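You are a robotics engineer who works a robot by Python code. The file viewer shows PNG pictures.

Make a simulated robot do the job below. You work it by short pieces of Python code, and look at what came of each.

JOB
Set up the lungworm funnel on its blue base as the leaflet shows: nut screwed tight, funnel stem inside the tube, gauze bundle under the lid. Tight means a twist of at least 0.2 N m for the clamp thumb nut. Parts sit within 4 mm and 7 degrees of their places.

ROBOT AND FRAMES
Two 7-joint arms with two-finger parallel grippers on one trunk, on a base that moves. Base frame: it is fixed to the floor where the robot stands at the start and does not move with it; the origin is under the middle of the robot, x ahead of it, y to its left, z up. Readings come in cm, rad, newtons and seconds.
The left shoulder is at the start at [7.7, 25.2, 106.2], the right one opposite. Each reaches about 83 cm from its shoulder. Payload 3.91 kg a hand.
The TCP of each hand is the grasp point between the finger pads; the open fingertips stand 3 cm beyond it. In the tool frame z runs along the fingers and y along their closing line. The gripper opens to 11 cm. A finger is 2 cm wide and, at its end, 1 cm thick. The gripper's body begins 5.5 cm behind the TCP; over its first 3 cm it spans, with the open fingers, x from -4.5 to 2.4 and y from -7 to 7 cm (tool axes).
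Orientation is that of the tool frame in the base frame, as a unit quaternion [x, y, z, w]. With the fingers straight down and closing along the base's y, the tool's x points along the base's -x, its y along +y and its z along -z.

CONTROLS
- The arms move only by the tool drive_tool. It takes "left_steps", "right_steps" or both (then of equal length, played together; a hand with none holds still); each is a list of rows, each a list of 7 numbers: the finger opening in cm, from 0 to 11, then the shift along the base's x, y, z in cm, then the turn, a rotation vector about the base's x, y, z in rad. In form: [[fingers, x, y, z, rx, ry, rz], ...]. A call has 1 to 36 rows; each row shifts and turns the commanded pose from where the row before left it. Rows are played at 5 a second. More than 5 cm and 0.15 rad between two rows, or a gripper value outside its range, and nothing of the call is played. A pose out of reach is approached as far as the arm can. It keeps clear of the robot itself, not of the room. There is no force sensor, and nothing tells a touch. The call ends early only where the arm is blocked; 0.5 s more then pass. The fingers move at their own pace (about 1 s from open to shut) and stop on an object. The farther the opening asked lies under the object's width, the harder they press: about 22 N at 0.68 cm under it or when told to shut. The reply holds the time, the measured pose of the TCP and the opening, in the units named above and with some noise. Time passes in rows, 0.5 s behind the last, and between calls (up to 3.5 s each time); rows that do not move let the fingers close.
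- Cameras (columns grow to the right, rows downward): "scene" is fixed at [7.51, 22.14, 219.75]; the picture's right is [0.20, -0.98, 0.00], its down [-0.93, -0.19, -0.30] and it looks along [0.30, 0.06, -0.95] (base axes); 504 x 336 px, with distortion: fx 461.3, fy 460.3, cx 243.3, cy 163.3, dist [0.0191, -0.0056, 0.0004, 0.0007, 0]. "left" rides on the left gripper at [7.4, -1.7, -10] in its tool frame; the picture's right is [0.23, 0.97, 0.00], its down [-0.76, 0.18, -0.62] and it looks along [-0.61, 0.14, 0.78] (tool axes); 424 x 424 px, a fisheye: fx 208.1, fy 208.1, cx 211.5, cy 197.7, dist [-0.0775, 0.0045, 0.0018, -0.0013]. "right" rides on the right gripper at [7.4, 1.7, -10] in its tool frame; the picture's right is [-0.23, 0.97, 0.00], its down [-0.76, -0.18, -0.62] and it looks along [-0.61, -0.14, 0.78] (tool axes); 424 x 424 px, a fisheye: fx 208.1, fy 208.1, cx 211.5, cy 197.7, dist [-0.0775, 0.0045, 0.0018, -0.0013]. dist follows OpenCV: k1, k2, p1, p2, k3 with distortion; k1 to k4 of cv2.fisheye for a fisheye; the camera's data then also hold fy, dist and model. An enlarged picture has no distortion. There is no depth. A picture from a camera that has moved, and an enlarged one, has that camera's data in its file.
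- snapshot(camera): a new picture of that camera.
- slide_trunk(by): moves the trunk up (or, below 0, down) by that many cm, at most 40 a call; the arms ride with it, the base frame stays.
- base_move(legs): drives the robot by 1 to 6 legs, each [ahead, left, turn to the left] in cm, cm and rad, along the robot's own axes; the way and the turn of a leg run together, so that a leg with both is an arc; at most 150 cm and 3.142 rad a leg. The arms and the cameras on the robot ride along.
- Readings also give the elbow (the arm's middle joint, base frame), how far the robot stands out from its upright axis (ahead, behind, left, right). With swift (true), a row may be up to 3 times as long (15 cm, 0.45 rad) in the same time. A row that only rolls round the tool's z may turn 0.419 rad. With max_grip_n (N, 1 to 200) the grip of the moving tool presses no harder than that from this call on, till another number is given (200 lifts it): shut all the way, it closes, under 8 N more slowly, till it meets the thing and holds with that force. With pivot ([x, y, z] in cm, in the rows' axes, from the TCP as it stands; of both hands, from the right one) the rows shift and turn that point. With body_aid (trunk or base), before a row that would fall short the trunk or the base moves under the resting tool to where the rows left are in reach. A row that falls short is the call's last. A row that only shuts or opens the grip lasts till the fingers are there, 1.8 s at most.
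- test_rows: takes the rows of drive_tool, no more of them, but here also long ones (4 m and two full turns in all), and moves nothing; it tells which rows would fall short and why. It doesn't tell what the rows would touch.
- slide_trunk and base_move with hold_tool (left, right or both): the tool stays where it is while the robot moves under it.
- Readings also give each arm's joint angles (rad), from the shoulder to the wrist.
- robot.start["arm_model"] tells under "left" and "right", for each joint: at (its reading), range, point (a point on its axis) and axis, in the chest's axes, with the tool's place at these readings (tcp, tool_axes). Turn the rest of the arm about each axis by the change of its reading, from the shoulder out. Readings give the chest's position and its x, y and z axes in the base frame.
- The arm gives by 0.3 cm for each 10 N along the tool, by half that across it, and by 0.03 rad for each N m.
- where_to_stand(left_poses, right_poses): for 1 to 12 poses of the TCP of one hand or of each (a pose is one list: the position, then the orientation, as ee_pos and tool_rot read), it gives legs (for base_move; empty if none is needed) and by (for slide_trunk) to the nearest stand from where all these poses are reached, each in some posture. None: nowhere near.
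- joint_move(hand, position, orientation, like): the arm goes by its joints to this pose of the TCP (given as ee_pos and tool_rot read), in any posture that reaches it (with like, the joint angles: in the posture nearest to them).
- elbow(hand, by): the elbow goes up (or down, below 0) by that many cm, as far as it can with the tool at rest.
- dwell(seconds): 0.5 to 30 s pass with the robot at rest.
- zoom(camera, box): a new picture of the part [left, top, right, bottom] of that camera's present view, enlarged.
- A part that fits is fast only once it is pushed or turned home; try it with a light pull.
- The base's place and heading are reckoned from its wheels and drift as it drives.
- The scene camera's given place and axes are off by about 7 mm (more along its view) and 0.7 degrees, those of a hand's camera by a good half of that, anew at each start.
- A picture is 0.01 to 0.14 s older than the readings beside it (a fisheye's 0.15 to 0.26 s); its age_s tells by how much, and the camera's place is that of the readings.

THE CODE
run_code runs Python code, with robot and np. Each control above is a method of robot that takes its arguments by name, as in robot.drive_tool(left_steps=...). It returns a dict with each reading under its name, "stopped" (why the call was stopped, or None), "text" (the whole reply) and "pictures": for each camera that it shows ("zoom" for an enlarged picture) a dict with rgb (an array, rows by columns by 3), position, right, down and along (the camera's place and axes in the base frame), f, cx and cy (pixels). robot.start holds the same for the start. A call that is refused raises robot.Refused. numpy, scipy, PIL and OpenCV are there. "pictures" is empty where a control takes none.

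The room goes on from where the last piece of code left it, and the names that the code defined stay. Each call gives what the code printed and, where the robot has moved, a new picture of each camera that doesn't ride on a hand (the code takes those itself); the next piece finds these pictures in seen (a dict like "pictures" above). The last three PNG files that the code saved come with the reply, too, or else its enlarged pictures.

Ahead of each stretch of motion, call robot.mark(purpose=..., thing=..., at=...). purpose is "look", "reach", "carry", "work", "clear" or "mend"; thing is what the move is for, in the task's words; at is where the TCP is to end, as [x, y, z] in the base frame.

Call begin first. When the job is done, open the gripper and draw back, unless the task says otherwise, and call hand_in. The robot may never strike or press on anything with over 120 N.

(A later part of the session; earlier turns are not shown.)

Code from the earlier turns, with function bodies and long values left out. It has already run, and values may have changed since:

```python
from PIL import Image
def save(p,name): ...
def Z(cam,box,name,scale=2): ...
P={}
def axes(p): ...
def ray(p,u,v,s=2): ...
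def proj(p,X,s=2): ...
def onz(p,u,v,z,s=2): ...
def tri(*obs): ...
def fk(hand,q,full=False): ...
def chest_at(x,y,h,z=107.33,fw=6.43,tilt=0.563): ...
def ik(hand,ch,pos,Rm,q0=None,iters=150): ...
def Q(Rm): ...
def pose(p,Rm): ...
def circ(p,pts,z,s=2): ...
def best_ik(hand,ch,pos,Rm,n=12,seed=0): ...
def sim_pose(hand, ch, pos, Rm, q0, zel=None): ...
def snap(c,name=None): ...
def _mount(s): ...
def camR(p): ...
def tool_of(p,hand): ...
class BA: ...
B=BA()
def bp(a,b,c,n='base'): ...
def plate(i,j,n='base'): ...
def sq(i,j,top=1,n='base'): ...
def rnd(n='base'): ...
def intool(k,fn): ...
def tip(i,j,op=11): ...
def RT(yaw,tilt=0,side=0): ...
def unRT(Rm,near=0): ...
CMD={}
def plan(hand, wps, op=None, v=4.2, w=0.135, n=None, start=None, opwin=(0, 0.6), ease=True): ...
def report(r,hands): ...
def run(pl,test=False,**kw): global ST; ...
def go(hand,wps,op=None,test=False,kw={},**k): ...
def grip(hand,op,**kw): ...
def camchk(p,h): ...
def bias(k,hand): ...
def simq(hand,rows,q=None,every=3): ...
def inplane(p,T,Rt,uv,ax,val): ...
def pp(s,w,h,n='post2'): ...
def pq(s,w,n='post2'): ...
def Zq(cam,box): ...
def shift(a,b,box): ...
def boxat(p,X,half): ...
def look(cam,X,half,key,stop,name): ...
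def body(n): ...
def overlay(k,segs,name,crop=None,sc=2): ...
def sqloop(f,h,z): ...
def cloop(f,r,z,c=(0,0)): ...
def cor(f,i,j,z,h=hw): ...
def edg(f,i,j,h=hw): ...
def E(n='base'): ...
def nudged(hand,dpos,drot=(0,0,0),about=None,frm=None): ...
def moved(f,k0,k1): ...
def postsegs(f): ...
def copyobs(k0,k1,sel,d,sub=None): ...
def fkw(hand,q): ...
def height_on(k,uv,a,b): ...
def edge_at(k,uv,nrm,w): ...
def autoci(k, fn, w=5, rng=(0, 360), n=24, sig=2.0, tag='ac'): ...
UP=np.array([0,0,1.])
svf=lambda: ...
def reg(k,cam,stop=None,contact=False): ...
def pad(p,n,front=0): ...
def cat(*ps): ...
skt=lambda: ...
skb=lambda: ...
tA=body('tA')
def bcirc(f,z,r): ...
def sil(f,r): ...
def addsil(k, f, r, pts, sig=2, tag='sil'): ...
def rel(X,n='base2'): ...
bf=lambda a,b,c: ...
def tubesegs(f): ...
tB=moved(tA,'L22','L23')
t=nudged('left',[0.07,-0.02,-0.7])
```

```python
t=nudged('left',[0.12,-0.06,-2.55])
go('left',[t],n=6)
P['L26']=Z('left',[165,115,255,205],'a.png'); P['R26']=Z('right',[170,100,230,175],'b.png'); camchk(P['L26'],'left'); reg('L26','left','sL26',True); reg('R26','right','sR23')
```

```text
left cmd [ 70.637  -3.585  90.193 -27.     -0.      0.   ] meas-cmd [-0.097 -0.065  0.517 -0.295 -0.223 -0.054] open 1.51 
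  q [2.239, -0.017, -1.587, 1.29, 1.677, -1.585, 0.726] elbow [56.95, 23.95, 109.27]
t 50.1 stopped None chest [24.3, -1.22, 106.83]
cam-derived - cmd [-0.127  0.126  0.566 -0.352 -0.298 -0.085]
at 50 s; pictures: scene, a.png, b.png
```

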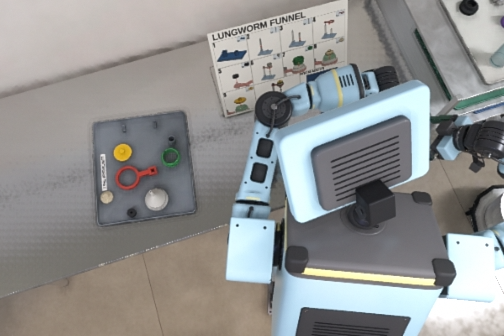

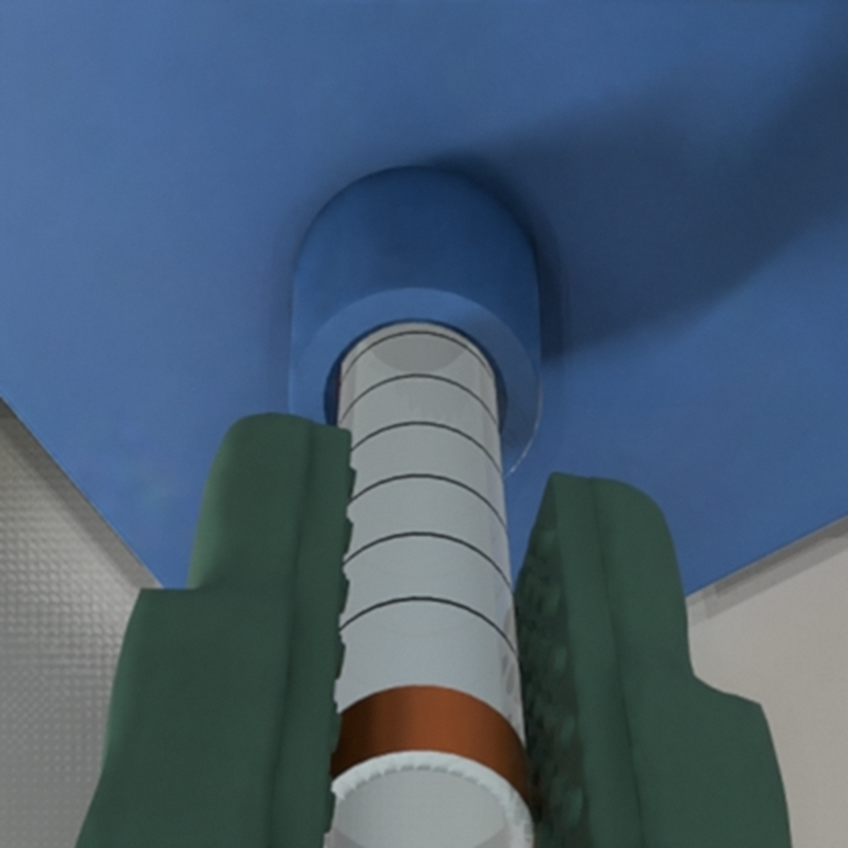

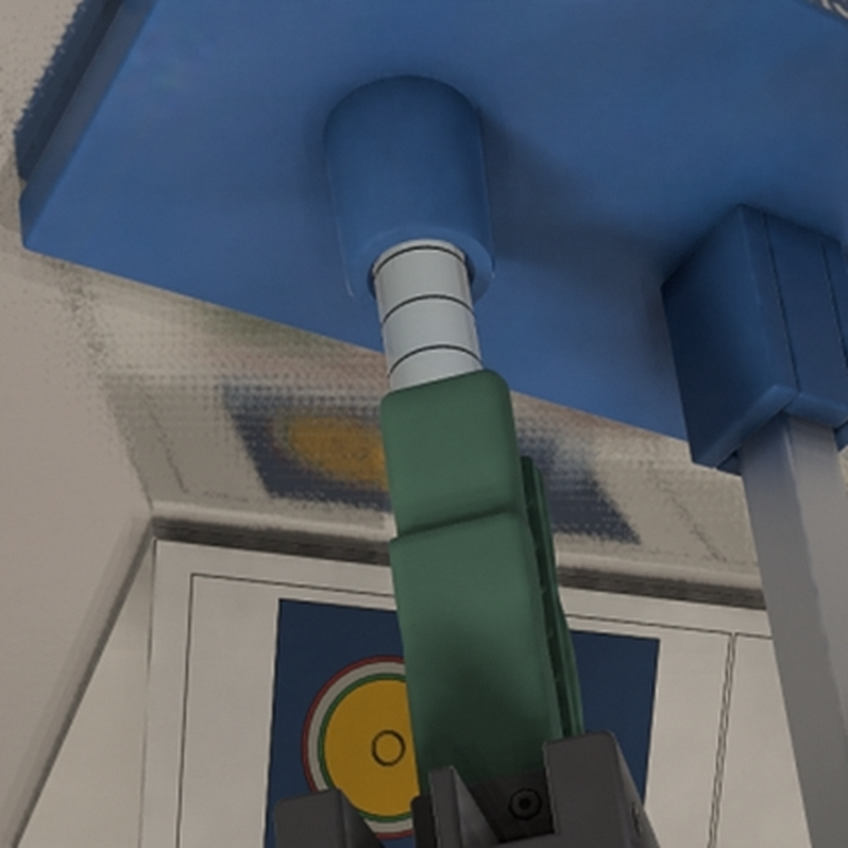

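```python
p=B.view('L22'); c0=skt()[0]
for nm,uv in (('outer dark',(420,399)),('inner light',(420,383)),('side',(345,365)),('side2',(492,365))):
    print(nm,[(z,round(float(np.linalg.norm((onz(p,*uv,B['base2'][2]+z)-c0)[:2])),2)) for z in (0,0.2,0.4,0.6,1.0)])
def zon(k,uv,axis_xy,r):
    o,d=ray(B.view(k),*uv); w=o[:2]-axis_xy; a=d[:2]@d[:2]; b_=w@d[:2]; s=(-b_-np.sqrt(b_*b_-a*(w@w-r*r)))/a; return (o+s*d)[2]
ax=tA(0,0,0)[:2]; z0=zon('R22',(413,417),ax,.8); print('R22 marks over foot',[round(zon('R22',uv,ax,.8)-z0,2) for uv in ((420,474),(428,564),(440,644),(451,723),(462,803))])
ax=c0[:2]; zp=B['base2'][2]; print('R26 marks over plate',[round(zon('R26',uv,ax,.8)-zp,2) for uv in ((421,245),(427,296),(434,346))], 'rim',zon('R26',(417,225),ax,1.27)-zp,'foot of socket',zon('R26',(402,75),ax,1.3)-zp)
ax=B['tube'][:2]; print('L21 marks',[round(zon('L21',uv,ax,.8),2) for uv in ((390,322),(392,367),(393,416),(393,470),(394,530),(395,597),(397,686),(398,753))])
im=Image.fromarray(np.clip(P['L22']['rgb'].astype(float)*2.2,0,255).astype(np.uint8)).crop((110,120,310,260)).resize((1000,700),Image.LANCZOS); im.save('a.png')
```

```text
outer dark [(0, 0.91), (0.2, 0.83), (0.4, 0.76), (0.6, 0.68), (1.0, 0.53)]
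inner light [(0, 0.78), (0.2, 0.71), (0.4, 0.63), (0.6, 0.56), (1.0, 0.41)]
side [(0, 0.86), (0.2, 0.8), (0.4, 0.75), (0.6, 0.7), (1.0, 0.61)]
side2 [(0, 0.84), (0.2, 0.79), (0.4, 0.73), (0.6, 0.68), (1.0, 0.59)]
R22 marks over foot [np.float64(0.75), np.float64(1.92), np.float64(2.94), np.float64(3.93), np.float64(4.92)]
R26 marks over plate [np.float64(3.15), np.float64(4.18), np.float64(5.18)] rim 3.14700595287988 foot of socket 0.06365562677854086
L21 marks [np.float64(83.84), np.float64(84.83), np.float64(85.81), np.float64(86.78), np.float64(87.76), np.float64(88.74), np.float64(89.9), np.float64(90.66)]
at 50 s; pictures: a.png
```

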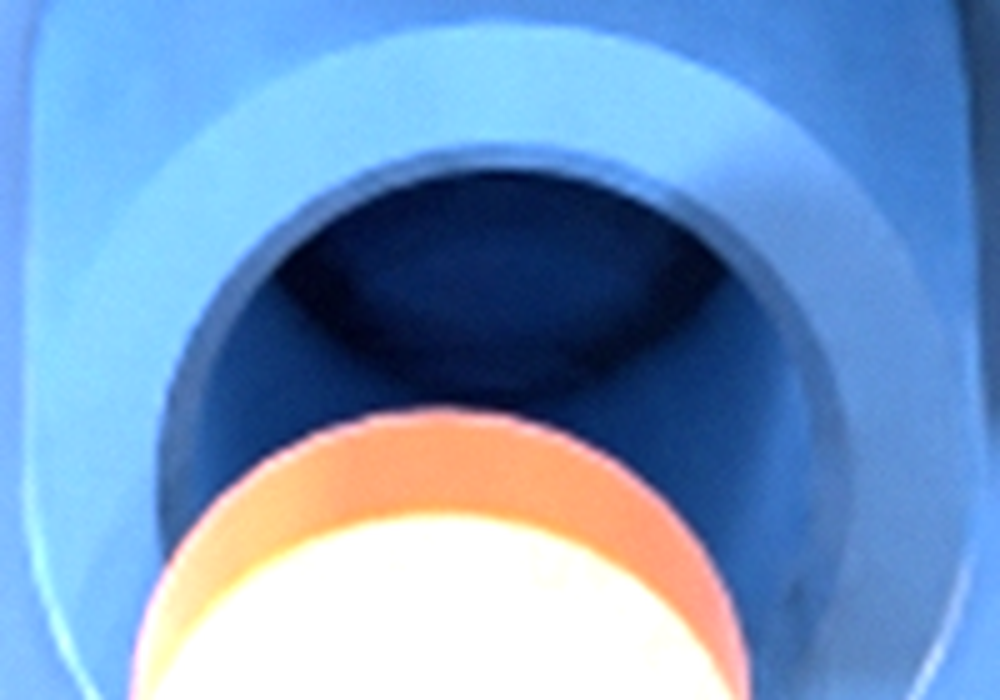

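```python
t=nudged('left',[0,0,-0.35]); go('left',[t],n=2)
P['R27']=Z('right',[170,100,230,175],'b.png'); P['L27']=Z('left',[165,115,255,205],'a.png')
print('marks',shift(P['R26'],P['R27'],(385,275,470,365)),'socket',shift(P['R26'],P['R27'],(310,60,500,200)),'finger',shift(P['R26'],P['R27'],(380,480,540,560)))
print('in hand',shift(P['L26'],P['L27'],(360,560,500,790)))
```

```text
left cmd [ 70.637  -3.585  89.843 -27.     -0.      0.   ] meas-cmd [-0.137 -0.105  0.857 -0.294 -0.027  0.111] open 1.51 
  q [2.238, -0.017, -1.587, 1.295, 1.67, -1.581, 0.731] elbow [56.64, 23.67, 109.13]
t 50.7 stopped None chest [24.27, -1.21, 106.83]
marks (array([-3.898,  1.236], dtype=float32), 0.984) socket (array([-2.459,  1.363], dtype=float32), 0.973) finger (array([-4.358,  1.268], dtype=float32), 0.99)
in hand (array([-0.152,  0.238], dtype=float32), 0.998)
at 51 s; pictures: scene, b.png, a.png
```

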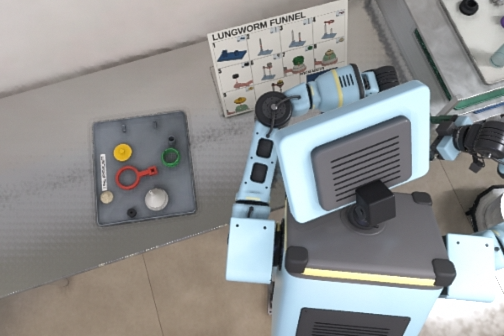

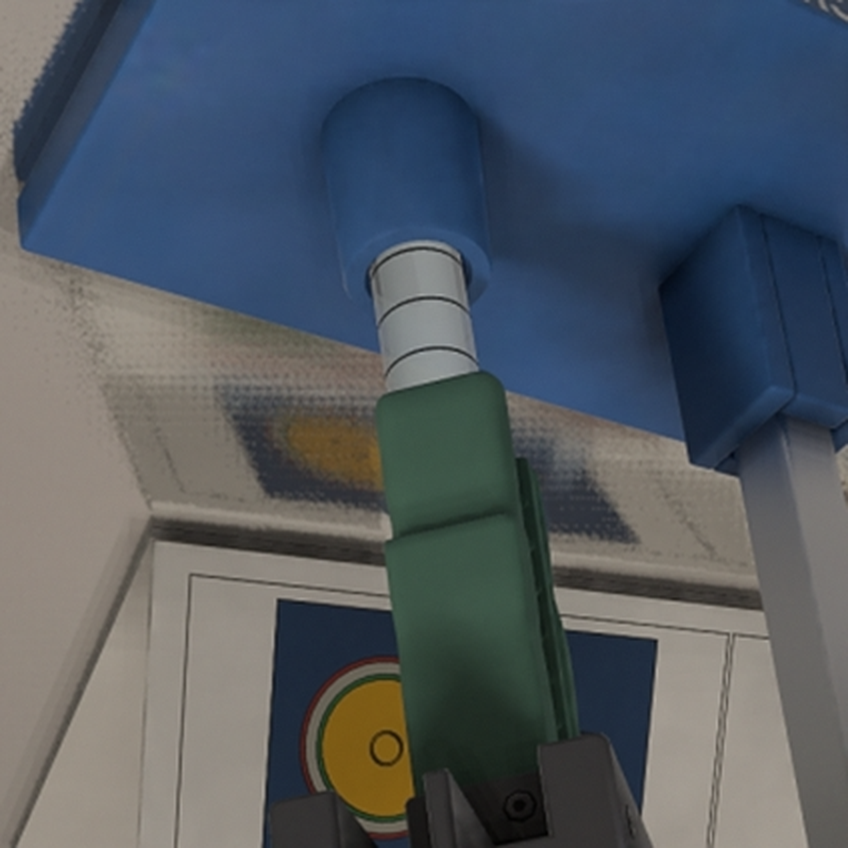

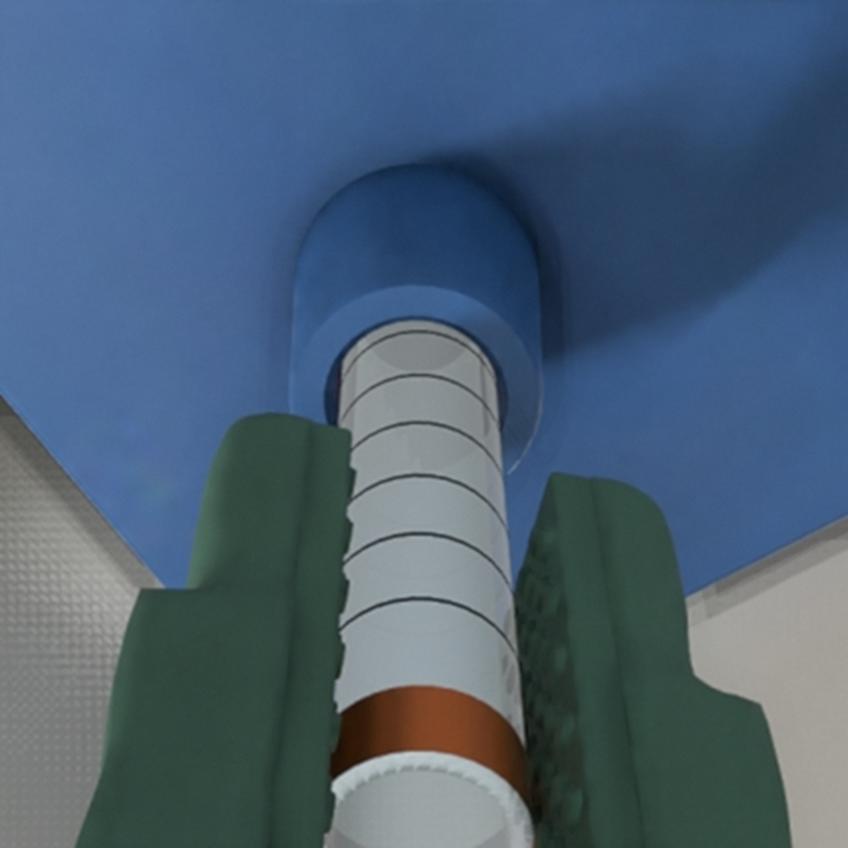

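```python
B.add('ring',[42.95,58.3,81.35,np.radians(118)],[1,1,1,.1]); B.add('rdim',[1.15,0.55,8.0,3.7,2.97,0.62],[.1,.1,.05,.1,.1,.1])
def rg(a,b,n='ring'): return lambda:bp(a*B['rdim'][0],b*B['rdim'][0],0,n)
def rgi(a,b,n='ring'): return lambda:bp(a*B['rdim'][1],b*B['rdim'][1],0,n)
B.obs=[o for o in B.obs if o[5] not in('bossfr','bossnr','bossnl')]
for k,ob in {'St3':{(-1,-1):(560,181),(-1,1):(575,244),(1,1):(511,260),(1,-1):(497,197)},'L2':{(-1,-1):(331,311),(-1,1):(353,251),(1,1):(436,233)},'L1t':{(-1,-1):(440,181),(-1,1):(479,97),(1,1):(573,83)},
 'L2c':{(-1,-1):(411,208),(-1,1):(580,223),(1,1):(550,416),(1,-1):(383,409)},'L20r':{(-1,-1):(291,783),(-1,1):(187,620),(1,1):(310,452),(1,-1):(412,635)}}.items():
    for ab,uv in ob.items(): B.pt(k,rg(*ab),uv,2.5,tag='boss')
for ab,uv in {(-1,-1):(297,695),(-1,1):(255,626),(1,1):(303,555),(1,-1):(349,632)}.items(): B.pt('L20r',rgi(*ab),uv,3,tag='bossi')
rco=lambda:(bp(B['rdim'][2],0,0,'ring'),UP,B['rdim'][3]); rci=lambda:(bp(B['rdim'][2],0,0,'ring'),UP,B['rdim'][4])
B.ci('St3',rco,[(217,288),(328,183),(315,380)],2,'rco');B.ci('St3',rci,[(238,288),(326,203),(401,280),(316,361)],2,'rci')
B.ci('L2c',rci,[(410,707),(260,775),(560,790)],3,'rci');B.ci('L20r',rci,[(561,120),(735,376),(620,305)],3,'rci');B.ci('L20r',rco,[(500,120),(715,456)],3,'rco')
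B.ci('L2',rci,[(552,260),(745,130),(782,160),(590,283)],3,'rci')
for n in ('bossfr','bossnr','bossnl','dummy'): B.par.pop(n)
B.solve(); B.show('ring','rdim','lab1','tube','stem','nut','gknob','lknob')
yr=np.degrees(B['ring'][3]); G=bp(2.9,0,0,'ring'); print(G,yr)
c=CMD['left']
wp=[[c[0],c[1],97,-27,0,0],[65.5,-2.3,98,-20,0,0],[59.5,8,98,5,0,0],[51,40,97,75,0,0],[G[0]+1,G[1]-2.5,92.5,yr-3,0,0],[G[0],G[1],87.6,yr,0,0]]
go('left',wp,test=True); simq('left',plan('left',wp)[0],every=3);
```

```text
big Sb2 plate-11 [ 0.7 -4.4]
  big L4b pl [3.5 5.4]
  big R10 e [-0.8 -6.3]
  big L1t sv [-0.3 -5.4 -2.  -0.7]
  big L2 rci [ 0.9  1.4 -2.4 13.6]
rms 0.78 518
ring [42.9254 58.3746 81.3341  2.0528] +- [0.053 0.053 0.091 0.003]
rdim [1.216  0.5176 8.0426 3.6988 2.9541 0.62  ] +- [0.007 0.013 0.024 0.023 0.018 0.1  ]
lab1 [45.6549 75.006  80.1962] +- [0.069 0.109 0.13 ]
tube [53.7186 54.6353 90.2222] +- [0.051 0.049 0.079]
stem [34.0115 54.7506 91.3507] +- [0.062 0.09  0.1  ]
nut [28.5811 61.3379 81.704 ] +- [0.071 0.099 0.127]
gknob [31.9894 70.2689 82.1695] +- [0.076 0.109 0.13 ]
lknob [47.0092 69.2544 82.4933] +- [0.059 0.062 0.095]
[41.581 60.944 81.334] 117.61393138617464
[24] every row is in reach
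0 [71. -4. 92.] [ 2.258 -0.019 -1.572  1.275  1.688 -1.603  0.721] el [ 57.  24. 110.] wr [ 71.  -4. 111.] 0.0
3 [64. -2. 98.] [ 2.359  0.101 -1.495  1.561  1.792 -1.669  1.072] el [ 56.  28. 113.] wr [ 64.  -2. 117.] 0.0
6 [59.  8. 98.] [ 2.385  0.421 -1.494  1.945  1.847 -1.651  1.532] el [ 53.  38. 114.] wr [ 59.   8. 117.] 0.0
9 [56. 18. 98.] [ 2.415  0.751 -1.509  2.165  1.881 -1.663  1.816] el [ 46.  47. 113.] wr [ 56.  18. 117.] 0.0
12 [54. 29. 98.] [ 2.441  1.097 -1.535  2.256  1.874 -1.718  1.96 ] el [ 37.  54. 111.] wr [ 54.  29. 117.] 0.0
15 [51. 39. 97.] [ 2.459  1.419 -1.554  2.239  1.821 -1.801  2.019] el [ 27.  57. 108.] wr [ 51.  39. 116.] 0.0
18 [47. 49. 96.] [ 2.46   1.693 -1.56   2.154  1.725 -1.868  2.048] el [ 19.  57. 105.] wr [ 47.  49. 115.] 0.0
21 [42. 59. 92.] [ 2.42   1.896 -1.614  1.98   1.578 -1.814  1.999] el [ 13.  56. 103.] wr [ 42.  59. 111.] 0.0
23 [42. 61. 88.] [ 2.385  1.932 -1.71   1.94   1.523 -1.689  1.961] el [ 11.  55. 103.] wr [ 42.  61. 107.] 0.0
at 51 s; pictures: scene
```

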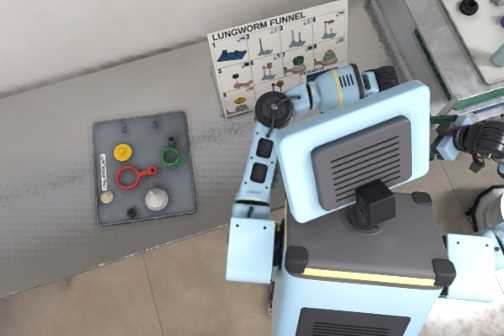

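```python
robot.mark(purpose='clear',thing='tube',at=[float(c[0]),float(c[1]),97.0])
t=nudged('left',[0,0,0.8]); p1=plan('left',[t],n=1)
run({'left':(p1[0]+[[3.4,0,0,0,0,0,0]],t,3.4)})
robot.mark(purpose='reach',thing='ring clamp',at=[float(G[0]),float(G[1]),83.3])
go('left',wp)
L28=snap('left','a.png'); camchk(L28,'left')
look('left',bp(1.2,0,0,'ring'),36,'L28','sL28','b.png')
look('right',bp(0,-4,10,'base2'),50,'R28','sR28','c.png')
```

```text
left cmd [ 70.637  -3.585  90.643 -27.     -0.      0.   ] meas-cmd [-0.037 -0.045 -0.003 -0.294 -0.027  0.111] open 3.42 
  q [2.236, -0.016, -1.587, 1.299, 1.667, -1.581, 0.733] elbow [56.97, 24.25, 108.96]
t 51.4 stopped None chest [24.58, -1.0, 106.99]
left cmd [ 41.581  60.944  87.6   117.614   0.      0.   ] meas-cmd [-0.061 -0.144 -0.2   -0.288 -0.179  0.294] open 3.42 
  q [2.393, 1.941, -1.717, 1.944, 1.524, -1.691, 1.951] elbow [11.28, 55.27, 103.03]
t 56.7 stopped None chest [24.46, -1.15, 106.72]
cam-derived - cmd [-0.093 -0.055 -0.215 -0.268 -0.175  0.232]
at 57 s; pictures: scene, a.png, b.png, c.png
```

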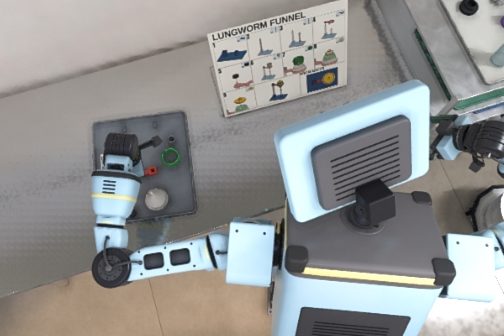

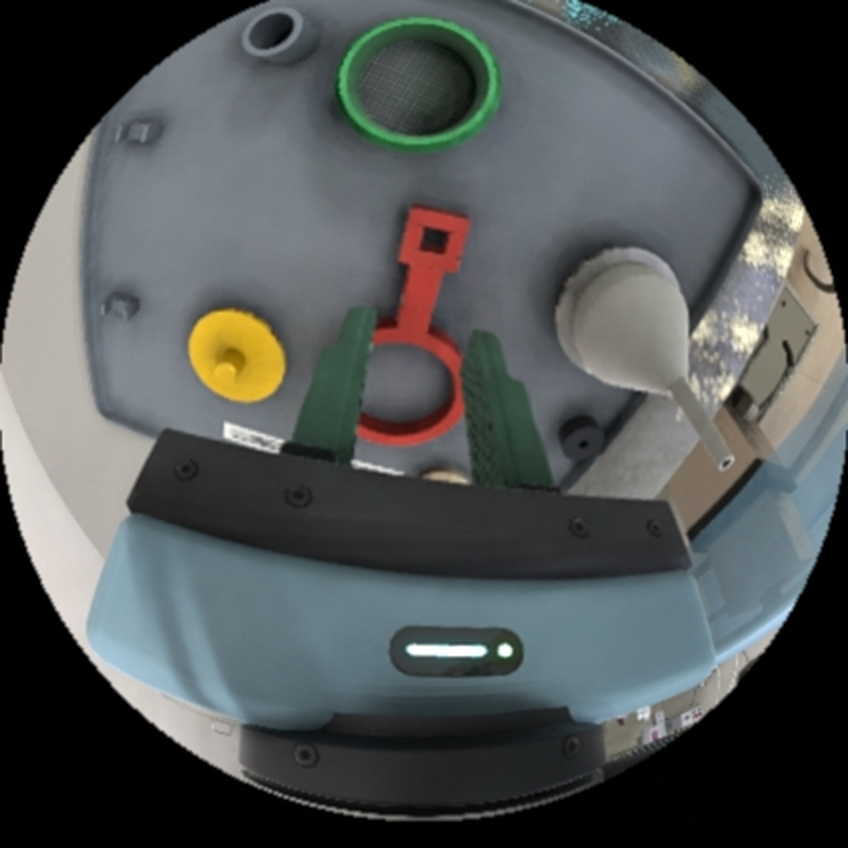

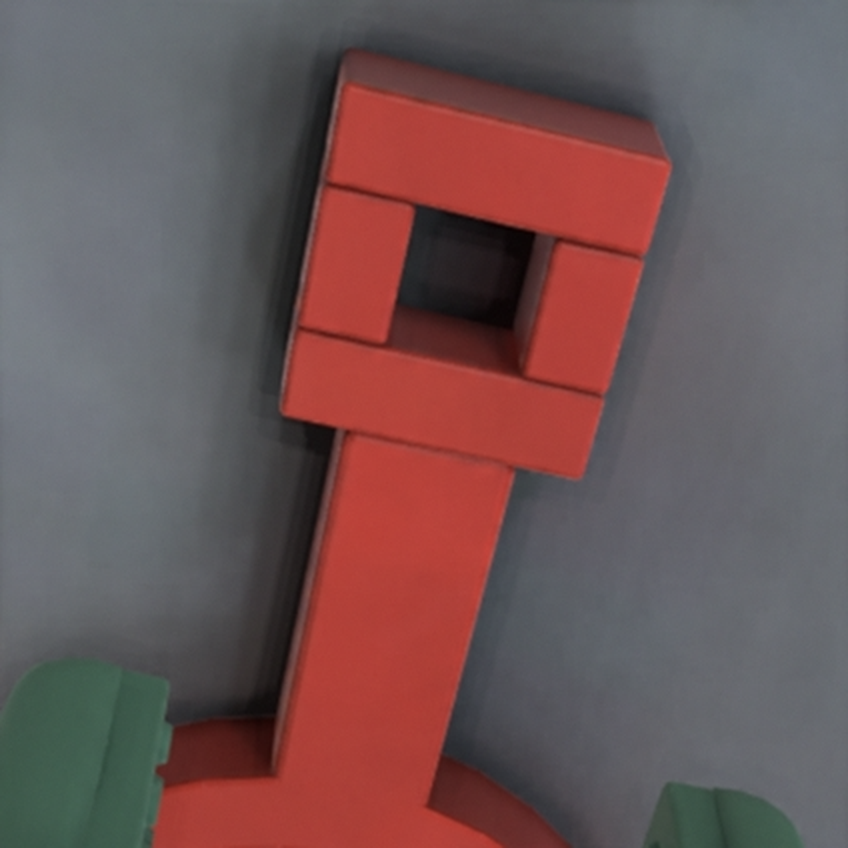

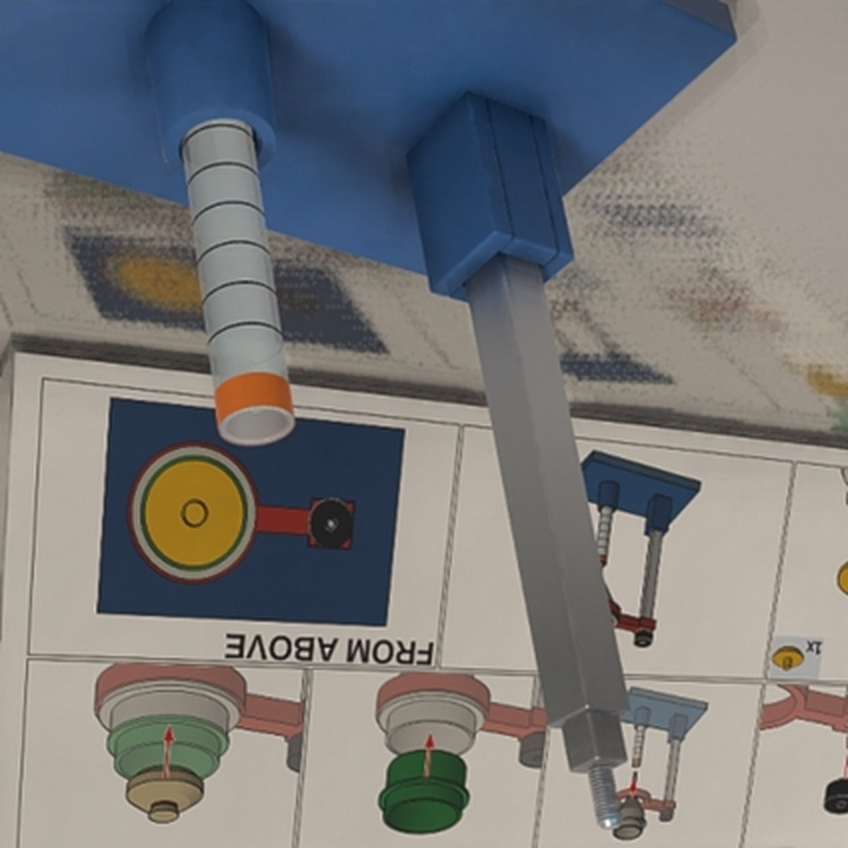

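```python
for ab,uv in {(-1,-1):(345,82),(-1,1):(672,161),(1,1):(582,480),(1,-1):(281,415)}.items(): B.pt('L28',rg(*ab),uv,2.5,tag='boss')
for ab,uv in {(-1,-1):(416,204),(-1,1):(555,238),(1,1):(523,377),(1,-1):(386,346)}.items(): B.pt('L28',rgi(*ab),uv,3,tag='bossi')
B.add('rth',1.2,.2)
B.pt('L28',lambda:bp(-B['rdim'][0],-B['rdim'][0],-B['rth'],'ring'),(346,46),3,tag='bb');B.pt('L28',lambda:bp(-B['rdim'][0],B['rdim'][0],-B['rth'],'ring'),(654,120),3,tag='bb')
B.li('L28',lambda:(bp(1,B['rdim'][5],0,'ring'),bp(4,B['rdim'][5],0,'ring')),[(514,470),(430,803)],2.5,'bar');B.li('L28',lambda:(bp(1,-B['rdim'][5],0,'ring'),bp(4,-B['rdim'][5],0,'ring')),[(346,433),(276,772)],2.5,'bar')
B.obs=[o for o in B.obs if not(o[0]=='L2' and o[5]=='rci')]
B.solve(); B.show('ring','rdim','rth','sL28','left')
T,Rt=B.tool('L28'); print(Rt.T@(bp(2.9,0,0,'ring')-T),bias('L28','left'))
P['L28f']=Z('left',[272,118,372,240],'a.png'); P['L28n']=Z('left',[268,197,312,241],'b.png'); P['L28s']=Z('left',[165,5,255,85],'c.png')
for k in ('L28f','L28n','L28s'): reg(k,'left','sL28')
```

```text
big Sb2 plate-11 [ 0.8 -4.3]
  big L4b pl [3.5 5.5]
  big R10 e [-0.8 -6.3]
  big L1t sv [-0.3 -5.5 -2.  -0.6]
rms 0.75 538
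ring [42.9492 58.3252 81.3525  2.0522] +- [0.042 0.043 0.084 0.002]
rdim [1.2233 0.5303 8.0382 3.6953 2.9546 0.6919] +- [0.006 0.007 0.026 0.024 0.021 0.011]
rth [1.2346] +- [0.071]
sL28 [0.0139 0.067  0.0267 0.0009 0.     0.0008] +- [0.048 0.049 0.061 0.001 0.001 0.001]
left [ 0.0867 -0.0494 -0.4802  0.003  -0.0005  0.0068] +- [0.03  0.043 0.044 0.001 0.001 0.001]
[ 0.088 -0.087  6.059] [-0.08   0.012 -0.189 -0.221 -0.129  0.209]
at 57 s; pictures: a.png, b.png, c.png
```

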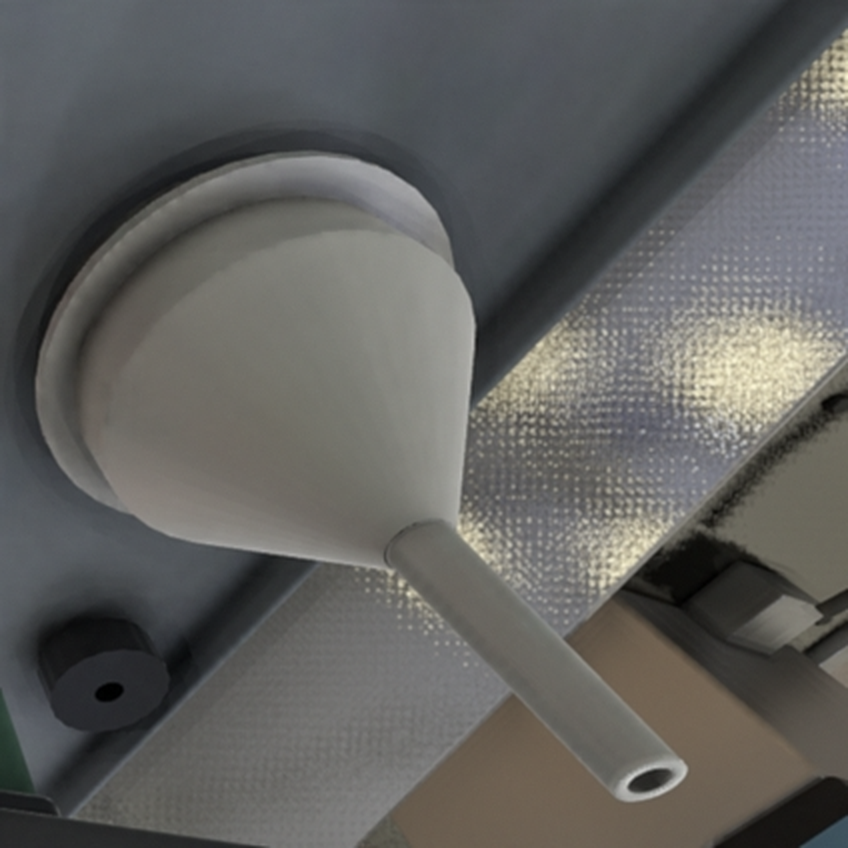

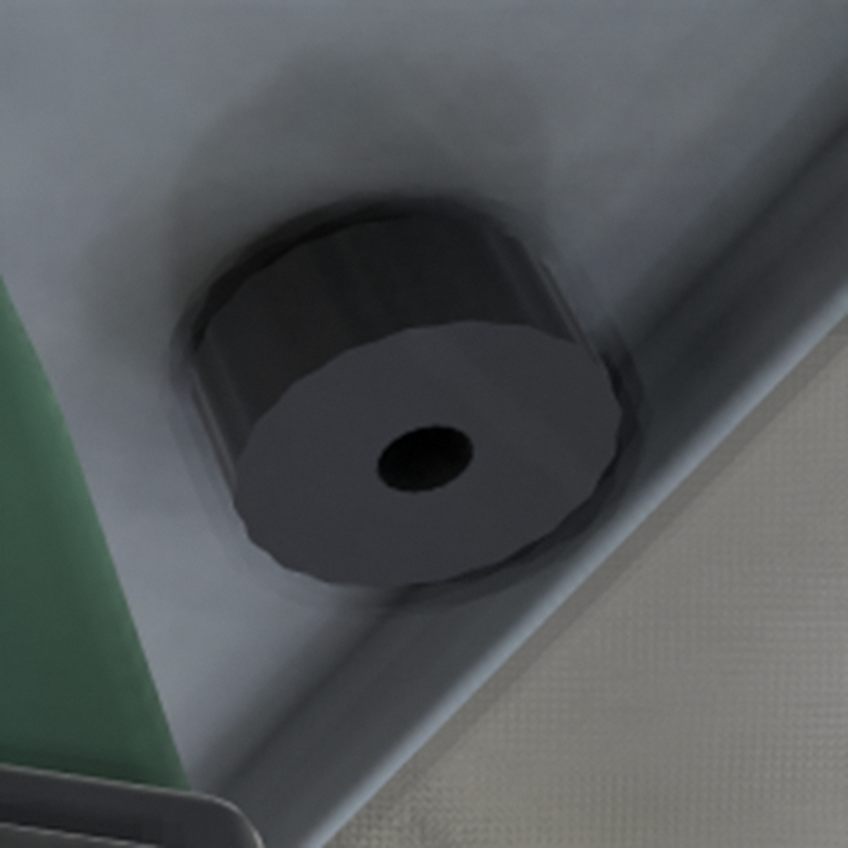

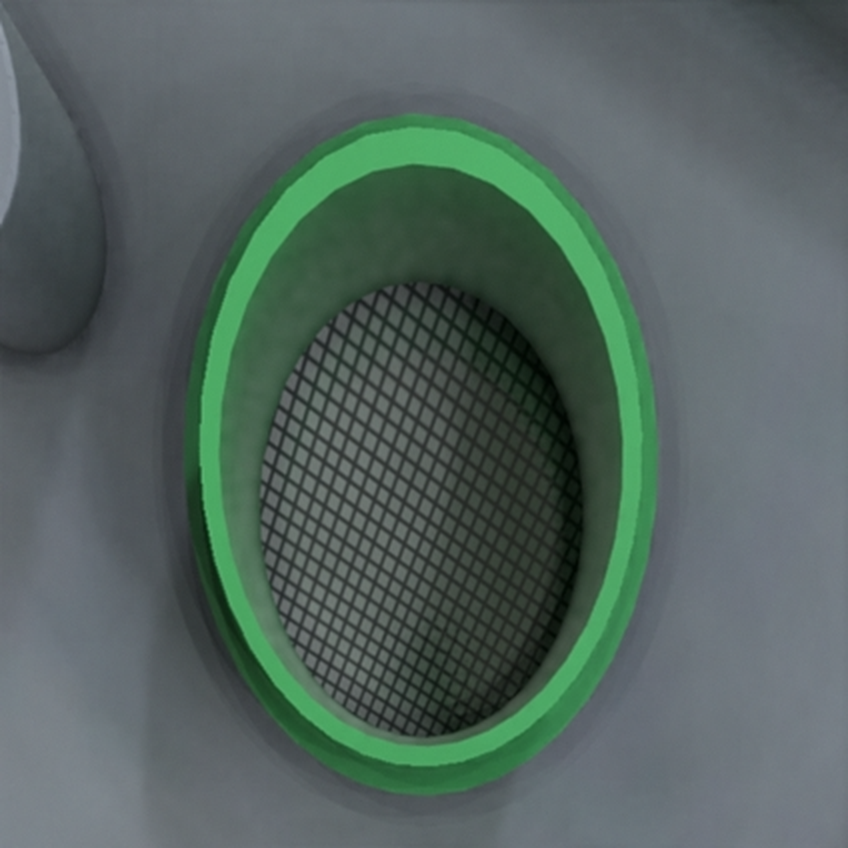

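```python
b=bias('L28','left'); G=bp(3.1,0,0,'ring'); yr=np.degrees(B['ring'][3])
tgt=np.r_[G[0],G[1],G[2]-1.2+3.0+0.12,yr,0,0]-b*[1,1,1,.7,.7,.7]; print(tgt)
go('left',[tgt],v=2.0)
run({'left':([[0,0,0,0,0,0,0]]*2,CMD['left'].copy(),0)})
bx=[172,105,256,189]
P['L29']=Z('left',bx,'a.png'); reg('L29','left','sL29')
robot.mark(purpose='carry',thing='ring clamp',at=[69.3,0.9,100.4])
go('left',[nudged('left',[0,0,2.2])],n=2)
P['L30']=Z('left',bx,'b.png'); reg('L30','left','sL30')
print(shift(P['L29'],P['L30'],(330,150,620,450)))
```

```text
[ 41.593  61.061  83.461 117.736   0.091  -0.146]
left cmd [ 41.593  61.061  83.461 117.736   0.091  -0.146] meas-cmd [-0.133 -0.061  0.149  0.159 -0.326 -0.129] open 3.42 
  q [2.342, 1.948, -1.803, 1.941, 1.489, -1.553, 1.955] elbow [10.98, 55.2, 103.29]
t 57.7 stopped None chest [24.46, -1.15, 106.72]
left cmd [ 41.593  61.061  83.461 117.736   0.091  -0.146] meas-cmd [-0.133 -0.061  0.149  0.002 -0.385 -0.031] open 1.35 
  q [2.342, 1.948, -1.801, 1.941, 1.489, -1.553, 1.955] elbow [10.98, 55.2, 103.29]
t 58.7 stopped None chest [24.46, -1.15, 106.72]
left cmd [ 41.593  61.061  85.661 117.736   0.091  -0.146] meas-cmd [ 0.067 -0.051  0.069  0.1   -0.326 -0.129] open 1.35 
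  q [2.367, 1.948, -1.742, 1.944, 1.51, -1.632, 1.955] elbow [11.24, 55.04, 102.82]
t 59.6 stopped None chest [24.51, -1.16, 106.67]
(array([0.208, 1.197], dtype=float32), 0.671)
at 60 s; pictures: scene, a.png, b.png
```

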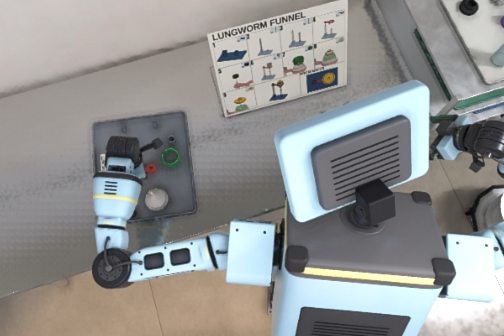

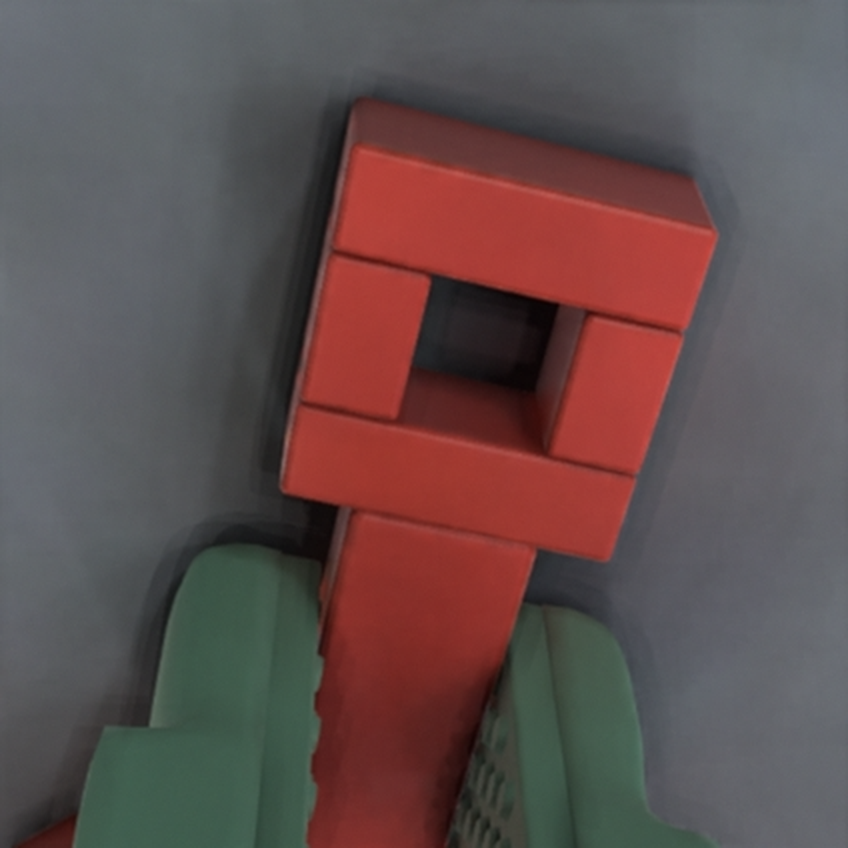

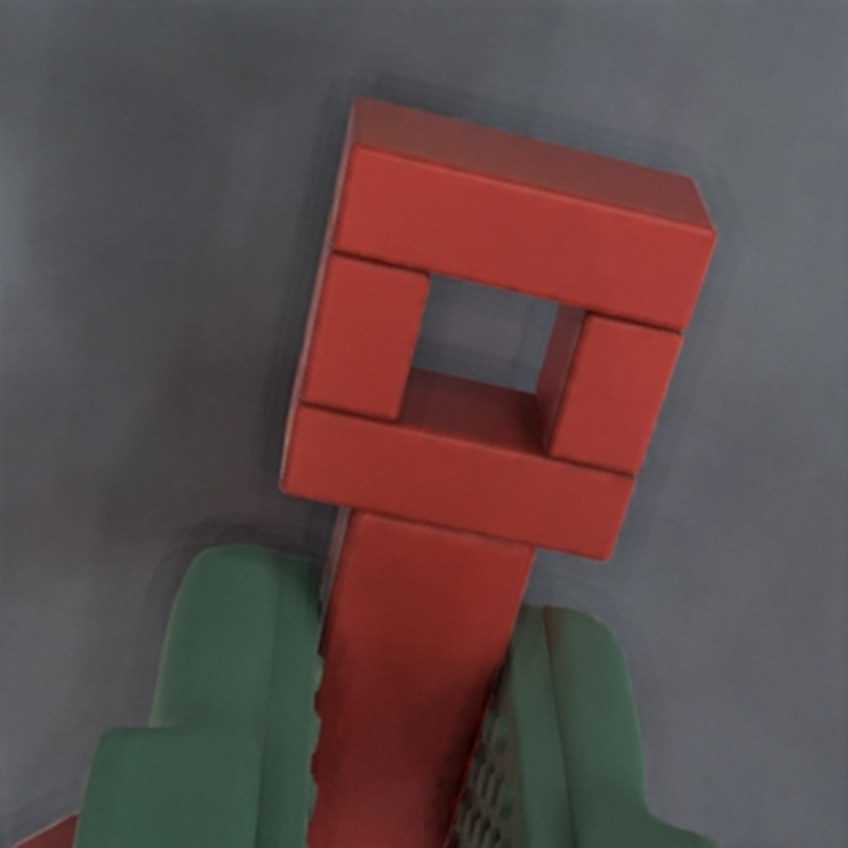

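```python
def toolbody(n,k):
    # a part that is rigid in the hand: n = [x,y,z, rx,ry, yaw] in a frame with the tool's -x, y, -z as axes
    f=body(n)
    def g(a,b,c):
        T,Rt=B.tool(k); return T+Rt@(f(a,b,c)*[-1,1,-1])
    return g
B.add('rh',[-3.1,0,-1.9,0,0,0],[.5,.2,.5,.004,.01,.01]); r30=toolbody('rh','L30')
def bo(f,a,b,z=0): return lambda:f(a*B['rdim'][0],b*B['rdim'][0],-z*B['rth'])
def bi(f,a,b,z=0): return lambda:f(a*B['rdim'][1],b*B['rdim'][1],-z*B['rth'])
for ab,uv in {(-1,-1):(354,145),(-1,1):(717,232),(1,1):(610,562),(1,-1):(280,492)}.items(): B.pt('L30',bo(r30,*ab),uv,2.5,tag='boss')
for ab,uv in {(-1,-1):(430,273),(-1,1):(586,312),(1,1):(549,455),(1,-1):(399,421)}.items(): B.pt('L30',bi(r30,*ab),uv,3,tag='bossi')
B.pt('L30',bo(r30,-1,-1,1),(357,96),3,tag='bb');B.pt('L30',bo(r30,-1,1,1),(696,178),3,tag='bb');B.pt('L30',bi(r30,1,-1,1),(411,368),3,tag='bb');B.pt('L30',bi(r30,1,1,1),(537,394),3,tag='bb')
B.solve(['rh','rth']); B.show('rh','rth')
p=B.view('R28'); ax=bp(0,0,0,'base2')[:2]
print('stud top',zon('R28',(610,826),ax,0.28),'tenon top',zon('R28',(592,762),ax,0.68),'shoulder',zon('R28',(586,708),ax,0.96))
e1,e2,ez=E('base2'); yb=np.degrees(B['base2'][3]); rh=B['rh']
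Rp=RT(yb-90); off=rh[:3]*[-1,1,-1]; Tp=bp(0,0,19.0+1.22,'base2')-Rp@off; print(Tp)
c=CMD['left']
wp=[[c[0],c[1],95.5,c[3],0,0],[45,54,100,98,0,0],[55,30,103,30,0,0],[64,10,104.2,-48,0,0],[Tp[0],Tp[1],Tp[2],yb-90,0,0]]
pl=plan('left',wp,v=3.6,w=0.135); run({'left':pl},test=True); simq('left',pl[0],every=3);
```

```text
big L30 bb [-12.8  -5.5]
rms 1.09 28
rh [-3.0849  0.0245 -1.992   0.0027 -0.0049 -0.0003] +- [0.019 0.009 0.051 0.004 0.008 0.004]
rth [1.1306] +- [0.036]
stud top 99.87727658583665 tenon top 98.47121840954294 shoulder 97.30698919149589
[ 69.277   0.883 103.638]
[29] every row is in reach
0 [42. 61. 88.] [ 2.378  1.938 -1.696  1.943  1.525 -1.69   1.959] el [ 11.  55. 103.] wr [ 42.  61. 107.] 0.0
3 [42. 60. 97.] [ 2.435  1.846 -1.45   1.92   1.636 -1.977  1.968] el [ 14.  56. 104.] wr [ 42.  60. 116.] 0.0
6 [ 46.  51. 101.] [ 2.171  1.696 -1.138  2.062  1.798 -1.977  1.893] el [ 19.  57. 107.] wr [ 46.  51. 120.] 0.0
9 [ 50.  43. 102.] [ 2.929  1.475 -1.874  2.156  1.91  -1.927  1.809] el [ 25.  57. 109.] wr [ 50.  43. 121.] 0.0
12 [ 53.  35. 103.] [ 2.88   1.222 -1.862  2.173  2.005 -1.767  1.63 ] el [ 31.  55. 114.] wr [ 53.  35. 122.] 0.0
15 [ 56.  28. 103.] [ 2.812  0.987 -1.81   2.118  2.049 -1.665  1.378] el [ 37.  52. 118.] wr [ 56.  28. 122.] 0.0
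18 [ 58.  22. 104.] [ 2.746  0.799 -1.745  2.029  2.061 -1.627  1.072] el [ 42.  48. 120.] wr [ 58.  22. 123.] 0.0
21 [ 61.  16. 104.] [ 2.68   0.622 -1.681  1.909  2.05  -1.623  0.736] el [ 47.  44. 120.] wr [ 61.  16. 123.] 0.0
24 [ 64.  10. 104.] [ 2.612  0.413 -1.627  1.721  2.017 -1.639  0.368] el [ 51.  38. 120.] wr [ 64.  10. 123.] 0.0
27 [ 69.   2. 104.] [ 2.544  0.143 -1.597  1.397  1.959 -1.669 -0.046] el [ 54.  29. 119.] wr [ 69.   2. 123.] 0.0
28 [ 69.   1. 104.] [ 2.535  0.097 -1.594  1.335  1.949 -1.675 -0.115] el [ 54.  28. 118.] wr [ 69.   1. 123.] 0.0
at 60 s; pictures: scene
```

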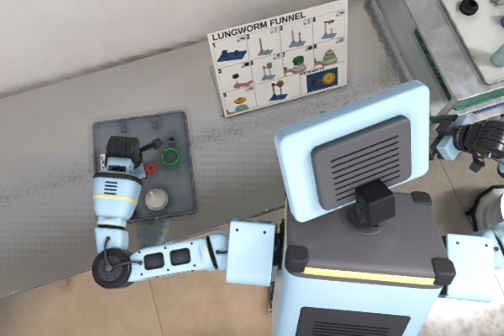

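```python
wp=[[c[0],c[1],92.5,c[3],0,0],[46,52,96,96,0,0],[55,30,101.5,30,0,0],[64,10,104.3,-48,0,0],[Tp[0],Tp[1],Tp[2],yb-90,0,0]]
pl=plan('left',wp,v=3.6,w=0.135); r=run({'left':pl},test=True)
assert 'every row' in r['text']
run({'left':pl})
R31=snap('right','c.png')
look('left',bp(0,0,19.3,'base2'),30,'L31','sL31','a.png'); look('right',bp(0,-1,18.5,'base2'),27,'R31','sR31','b.png')
```

```text
[29] every row is in reach
left cmd [ 69.277   0.883 103.638 -72.442   0.      0.   ] meas-cmd [ 0.203  0.077 -0.058  0.007 -0.21  -0.295] open 1.35 
  q [2.431, 0.086, -1.45, 1.325, 1.824, -1.782, -0.084] elbow [55.48, 27.39, 115.42]
t 65.9 stopped None chest [24.62, -1.16, 106.61]
at 66 s; pictures: scene, c.png, a.png, b.png
```

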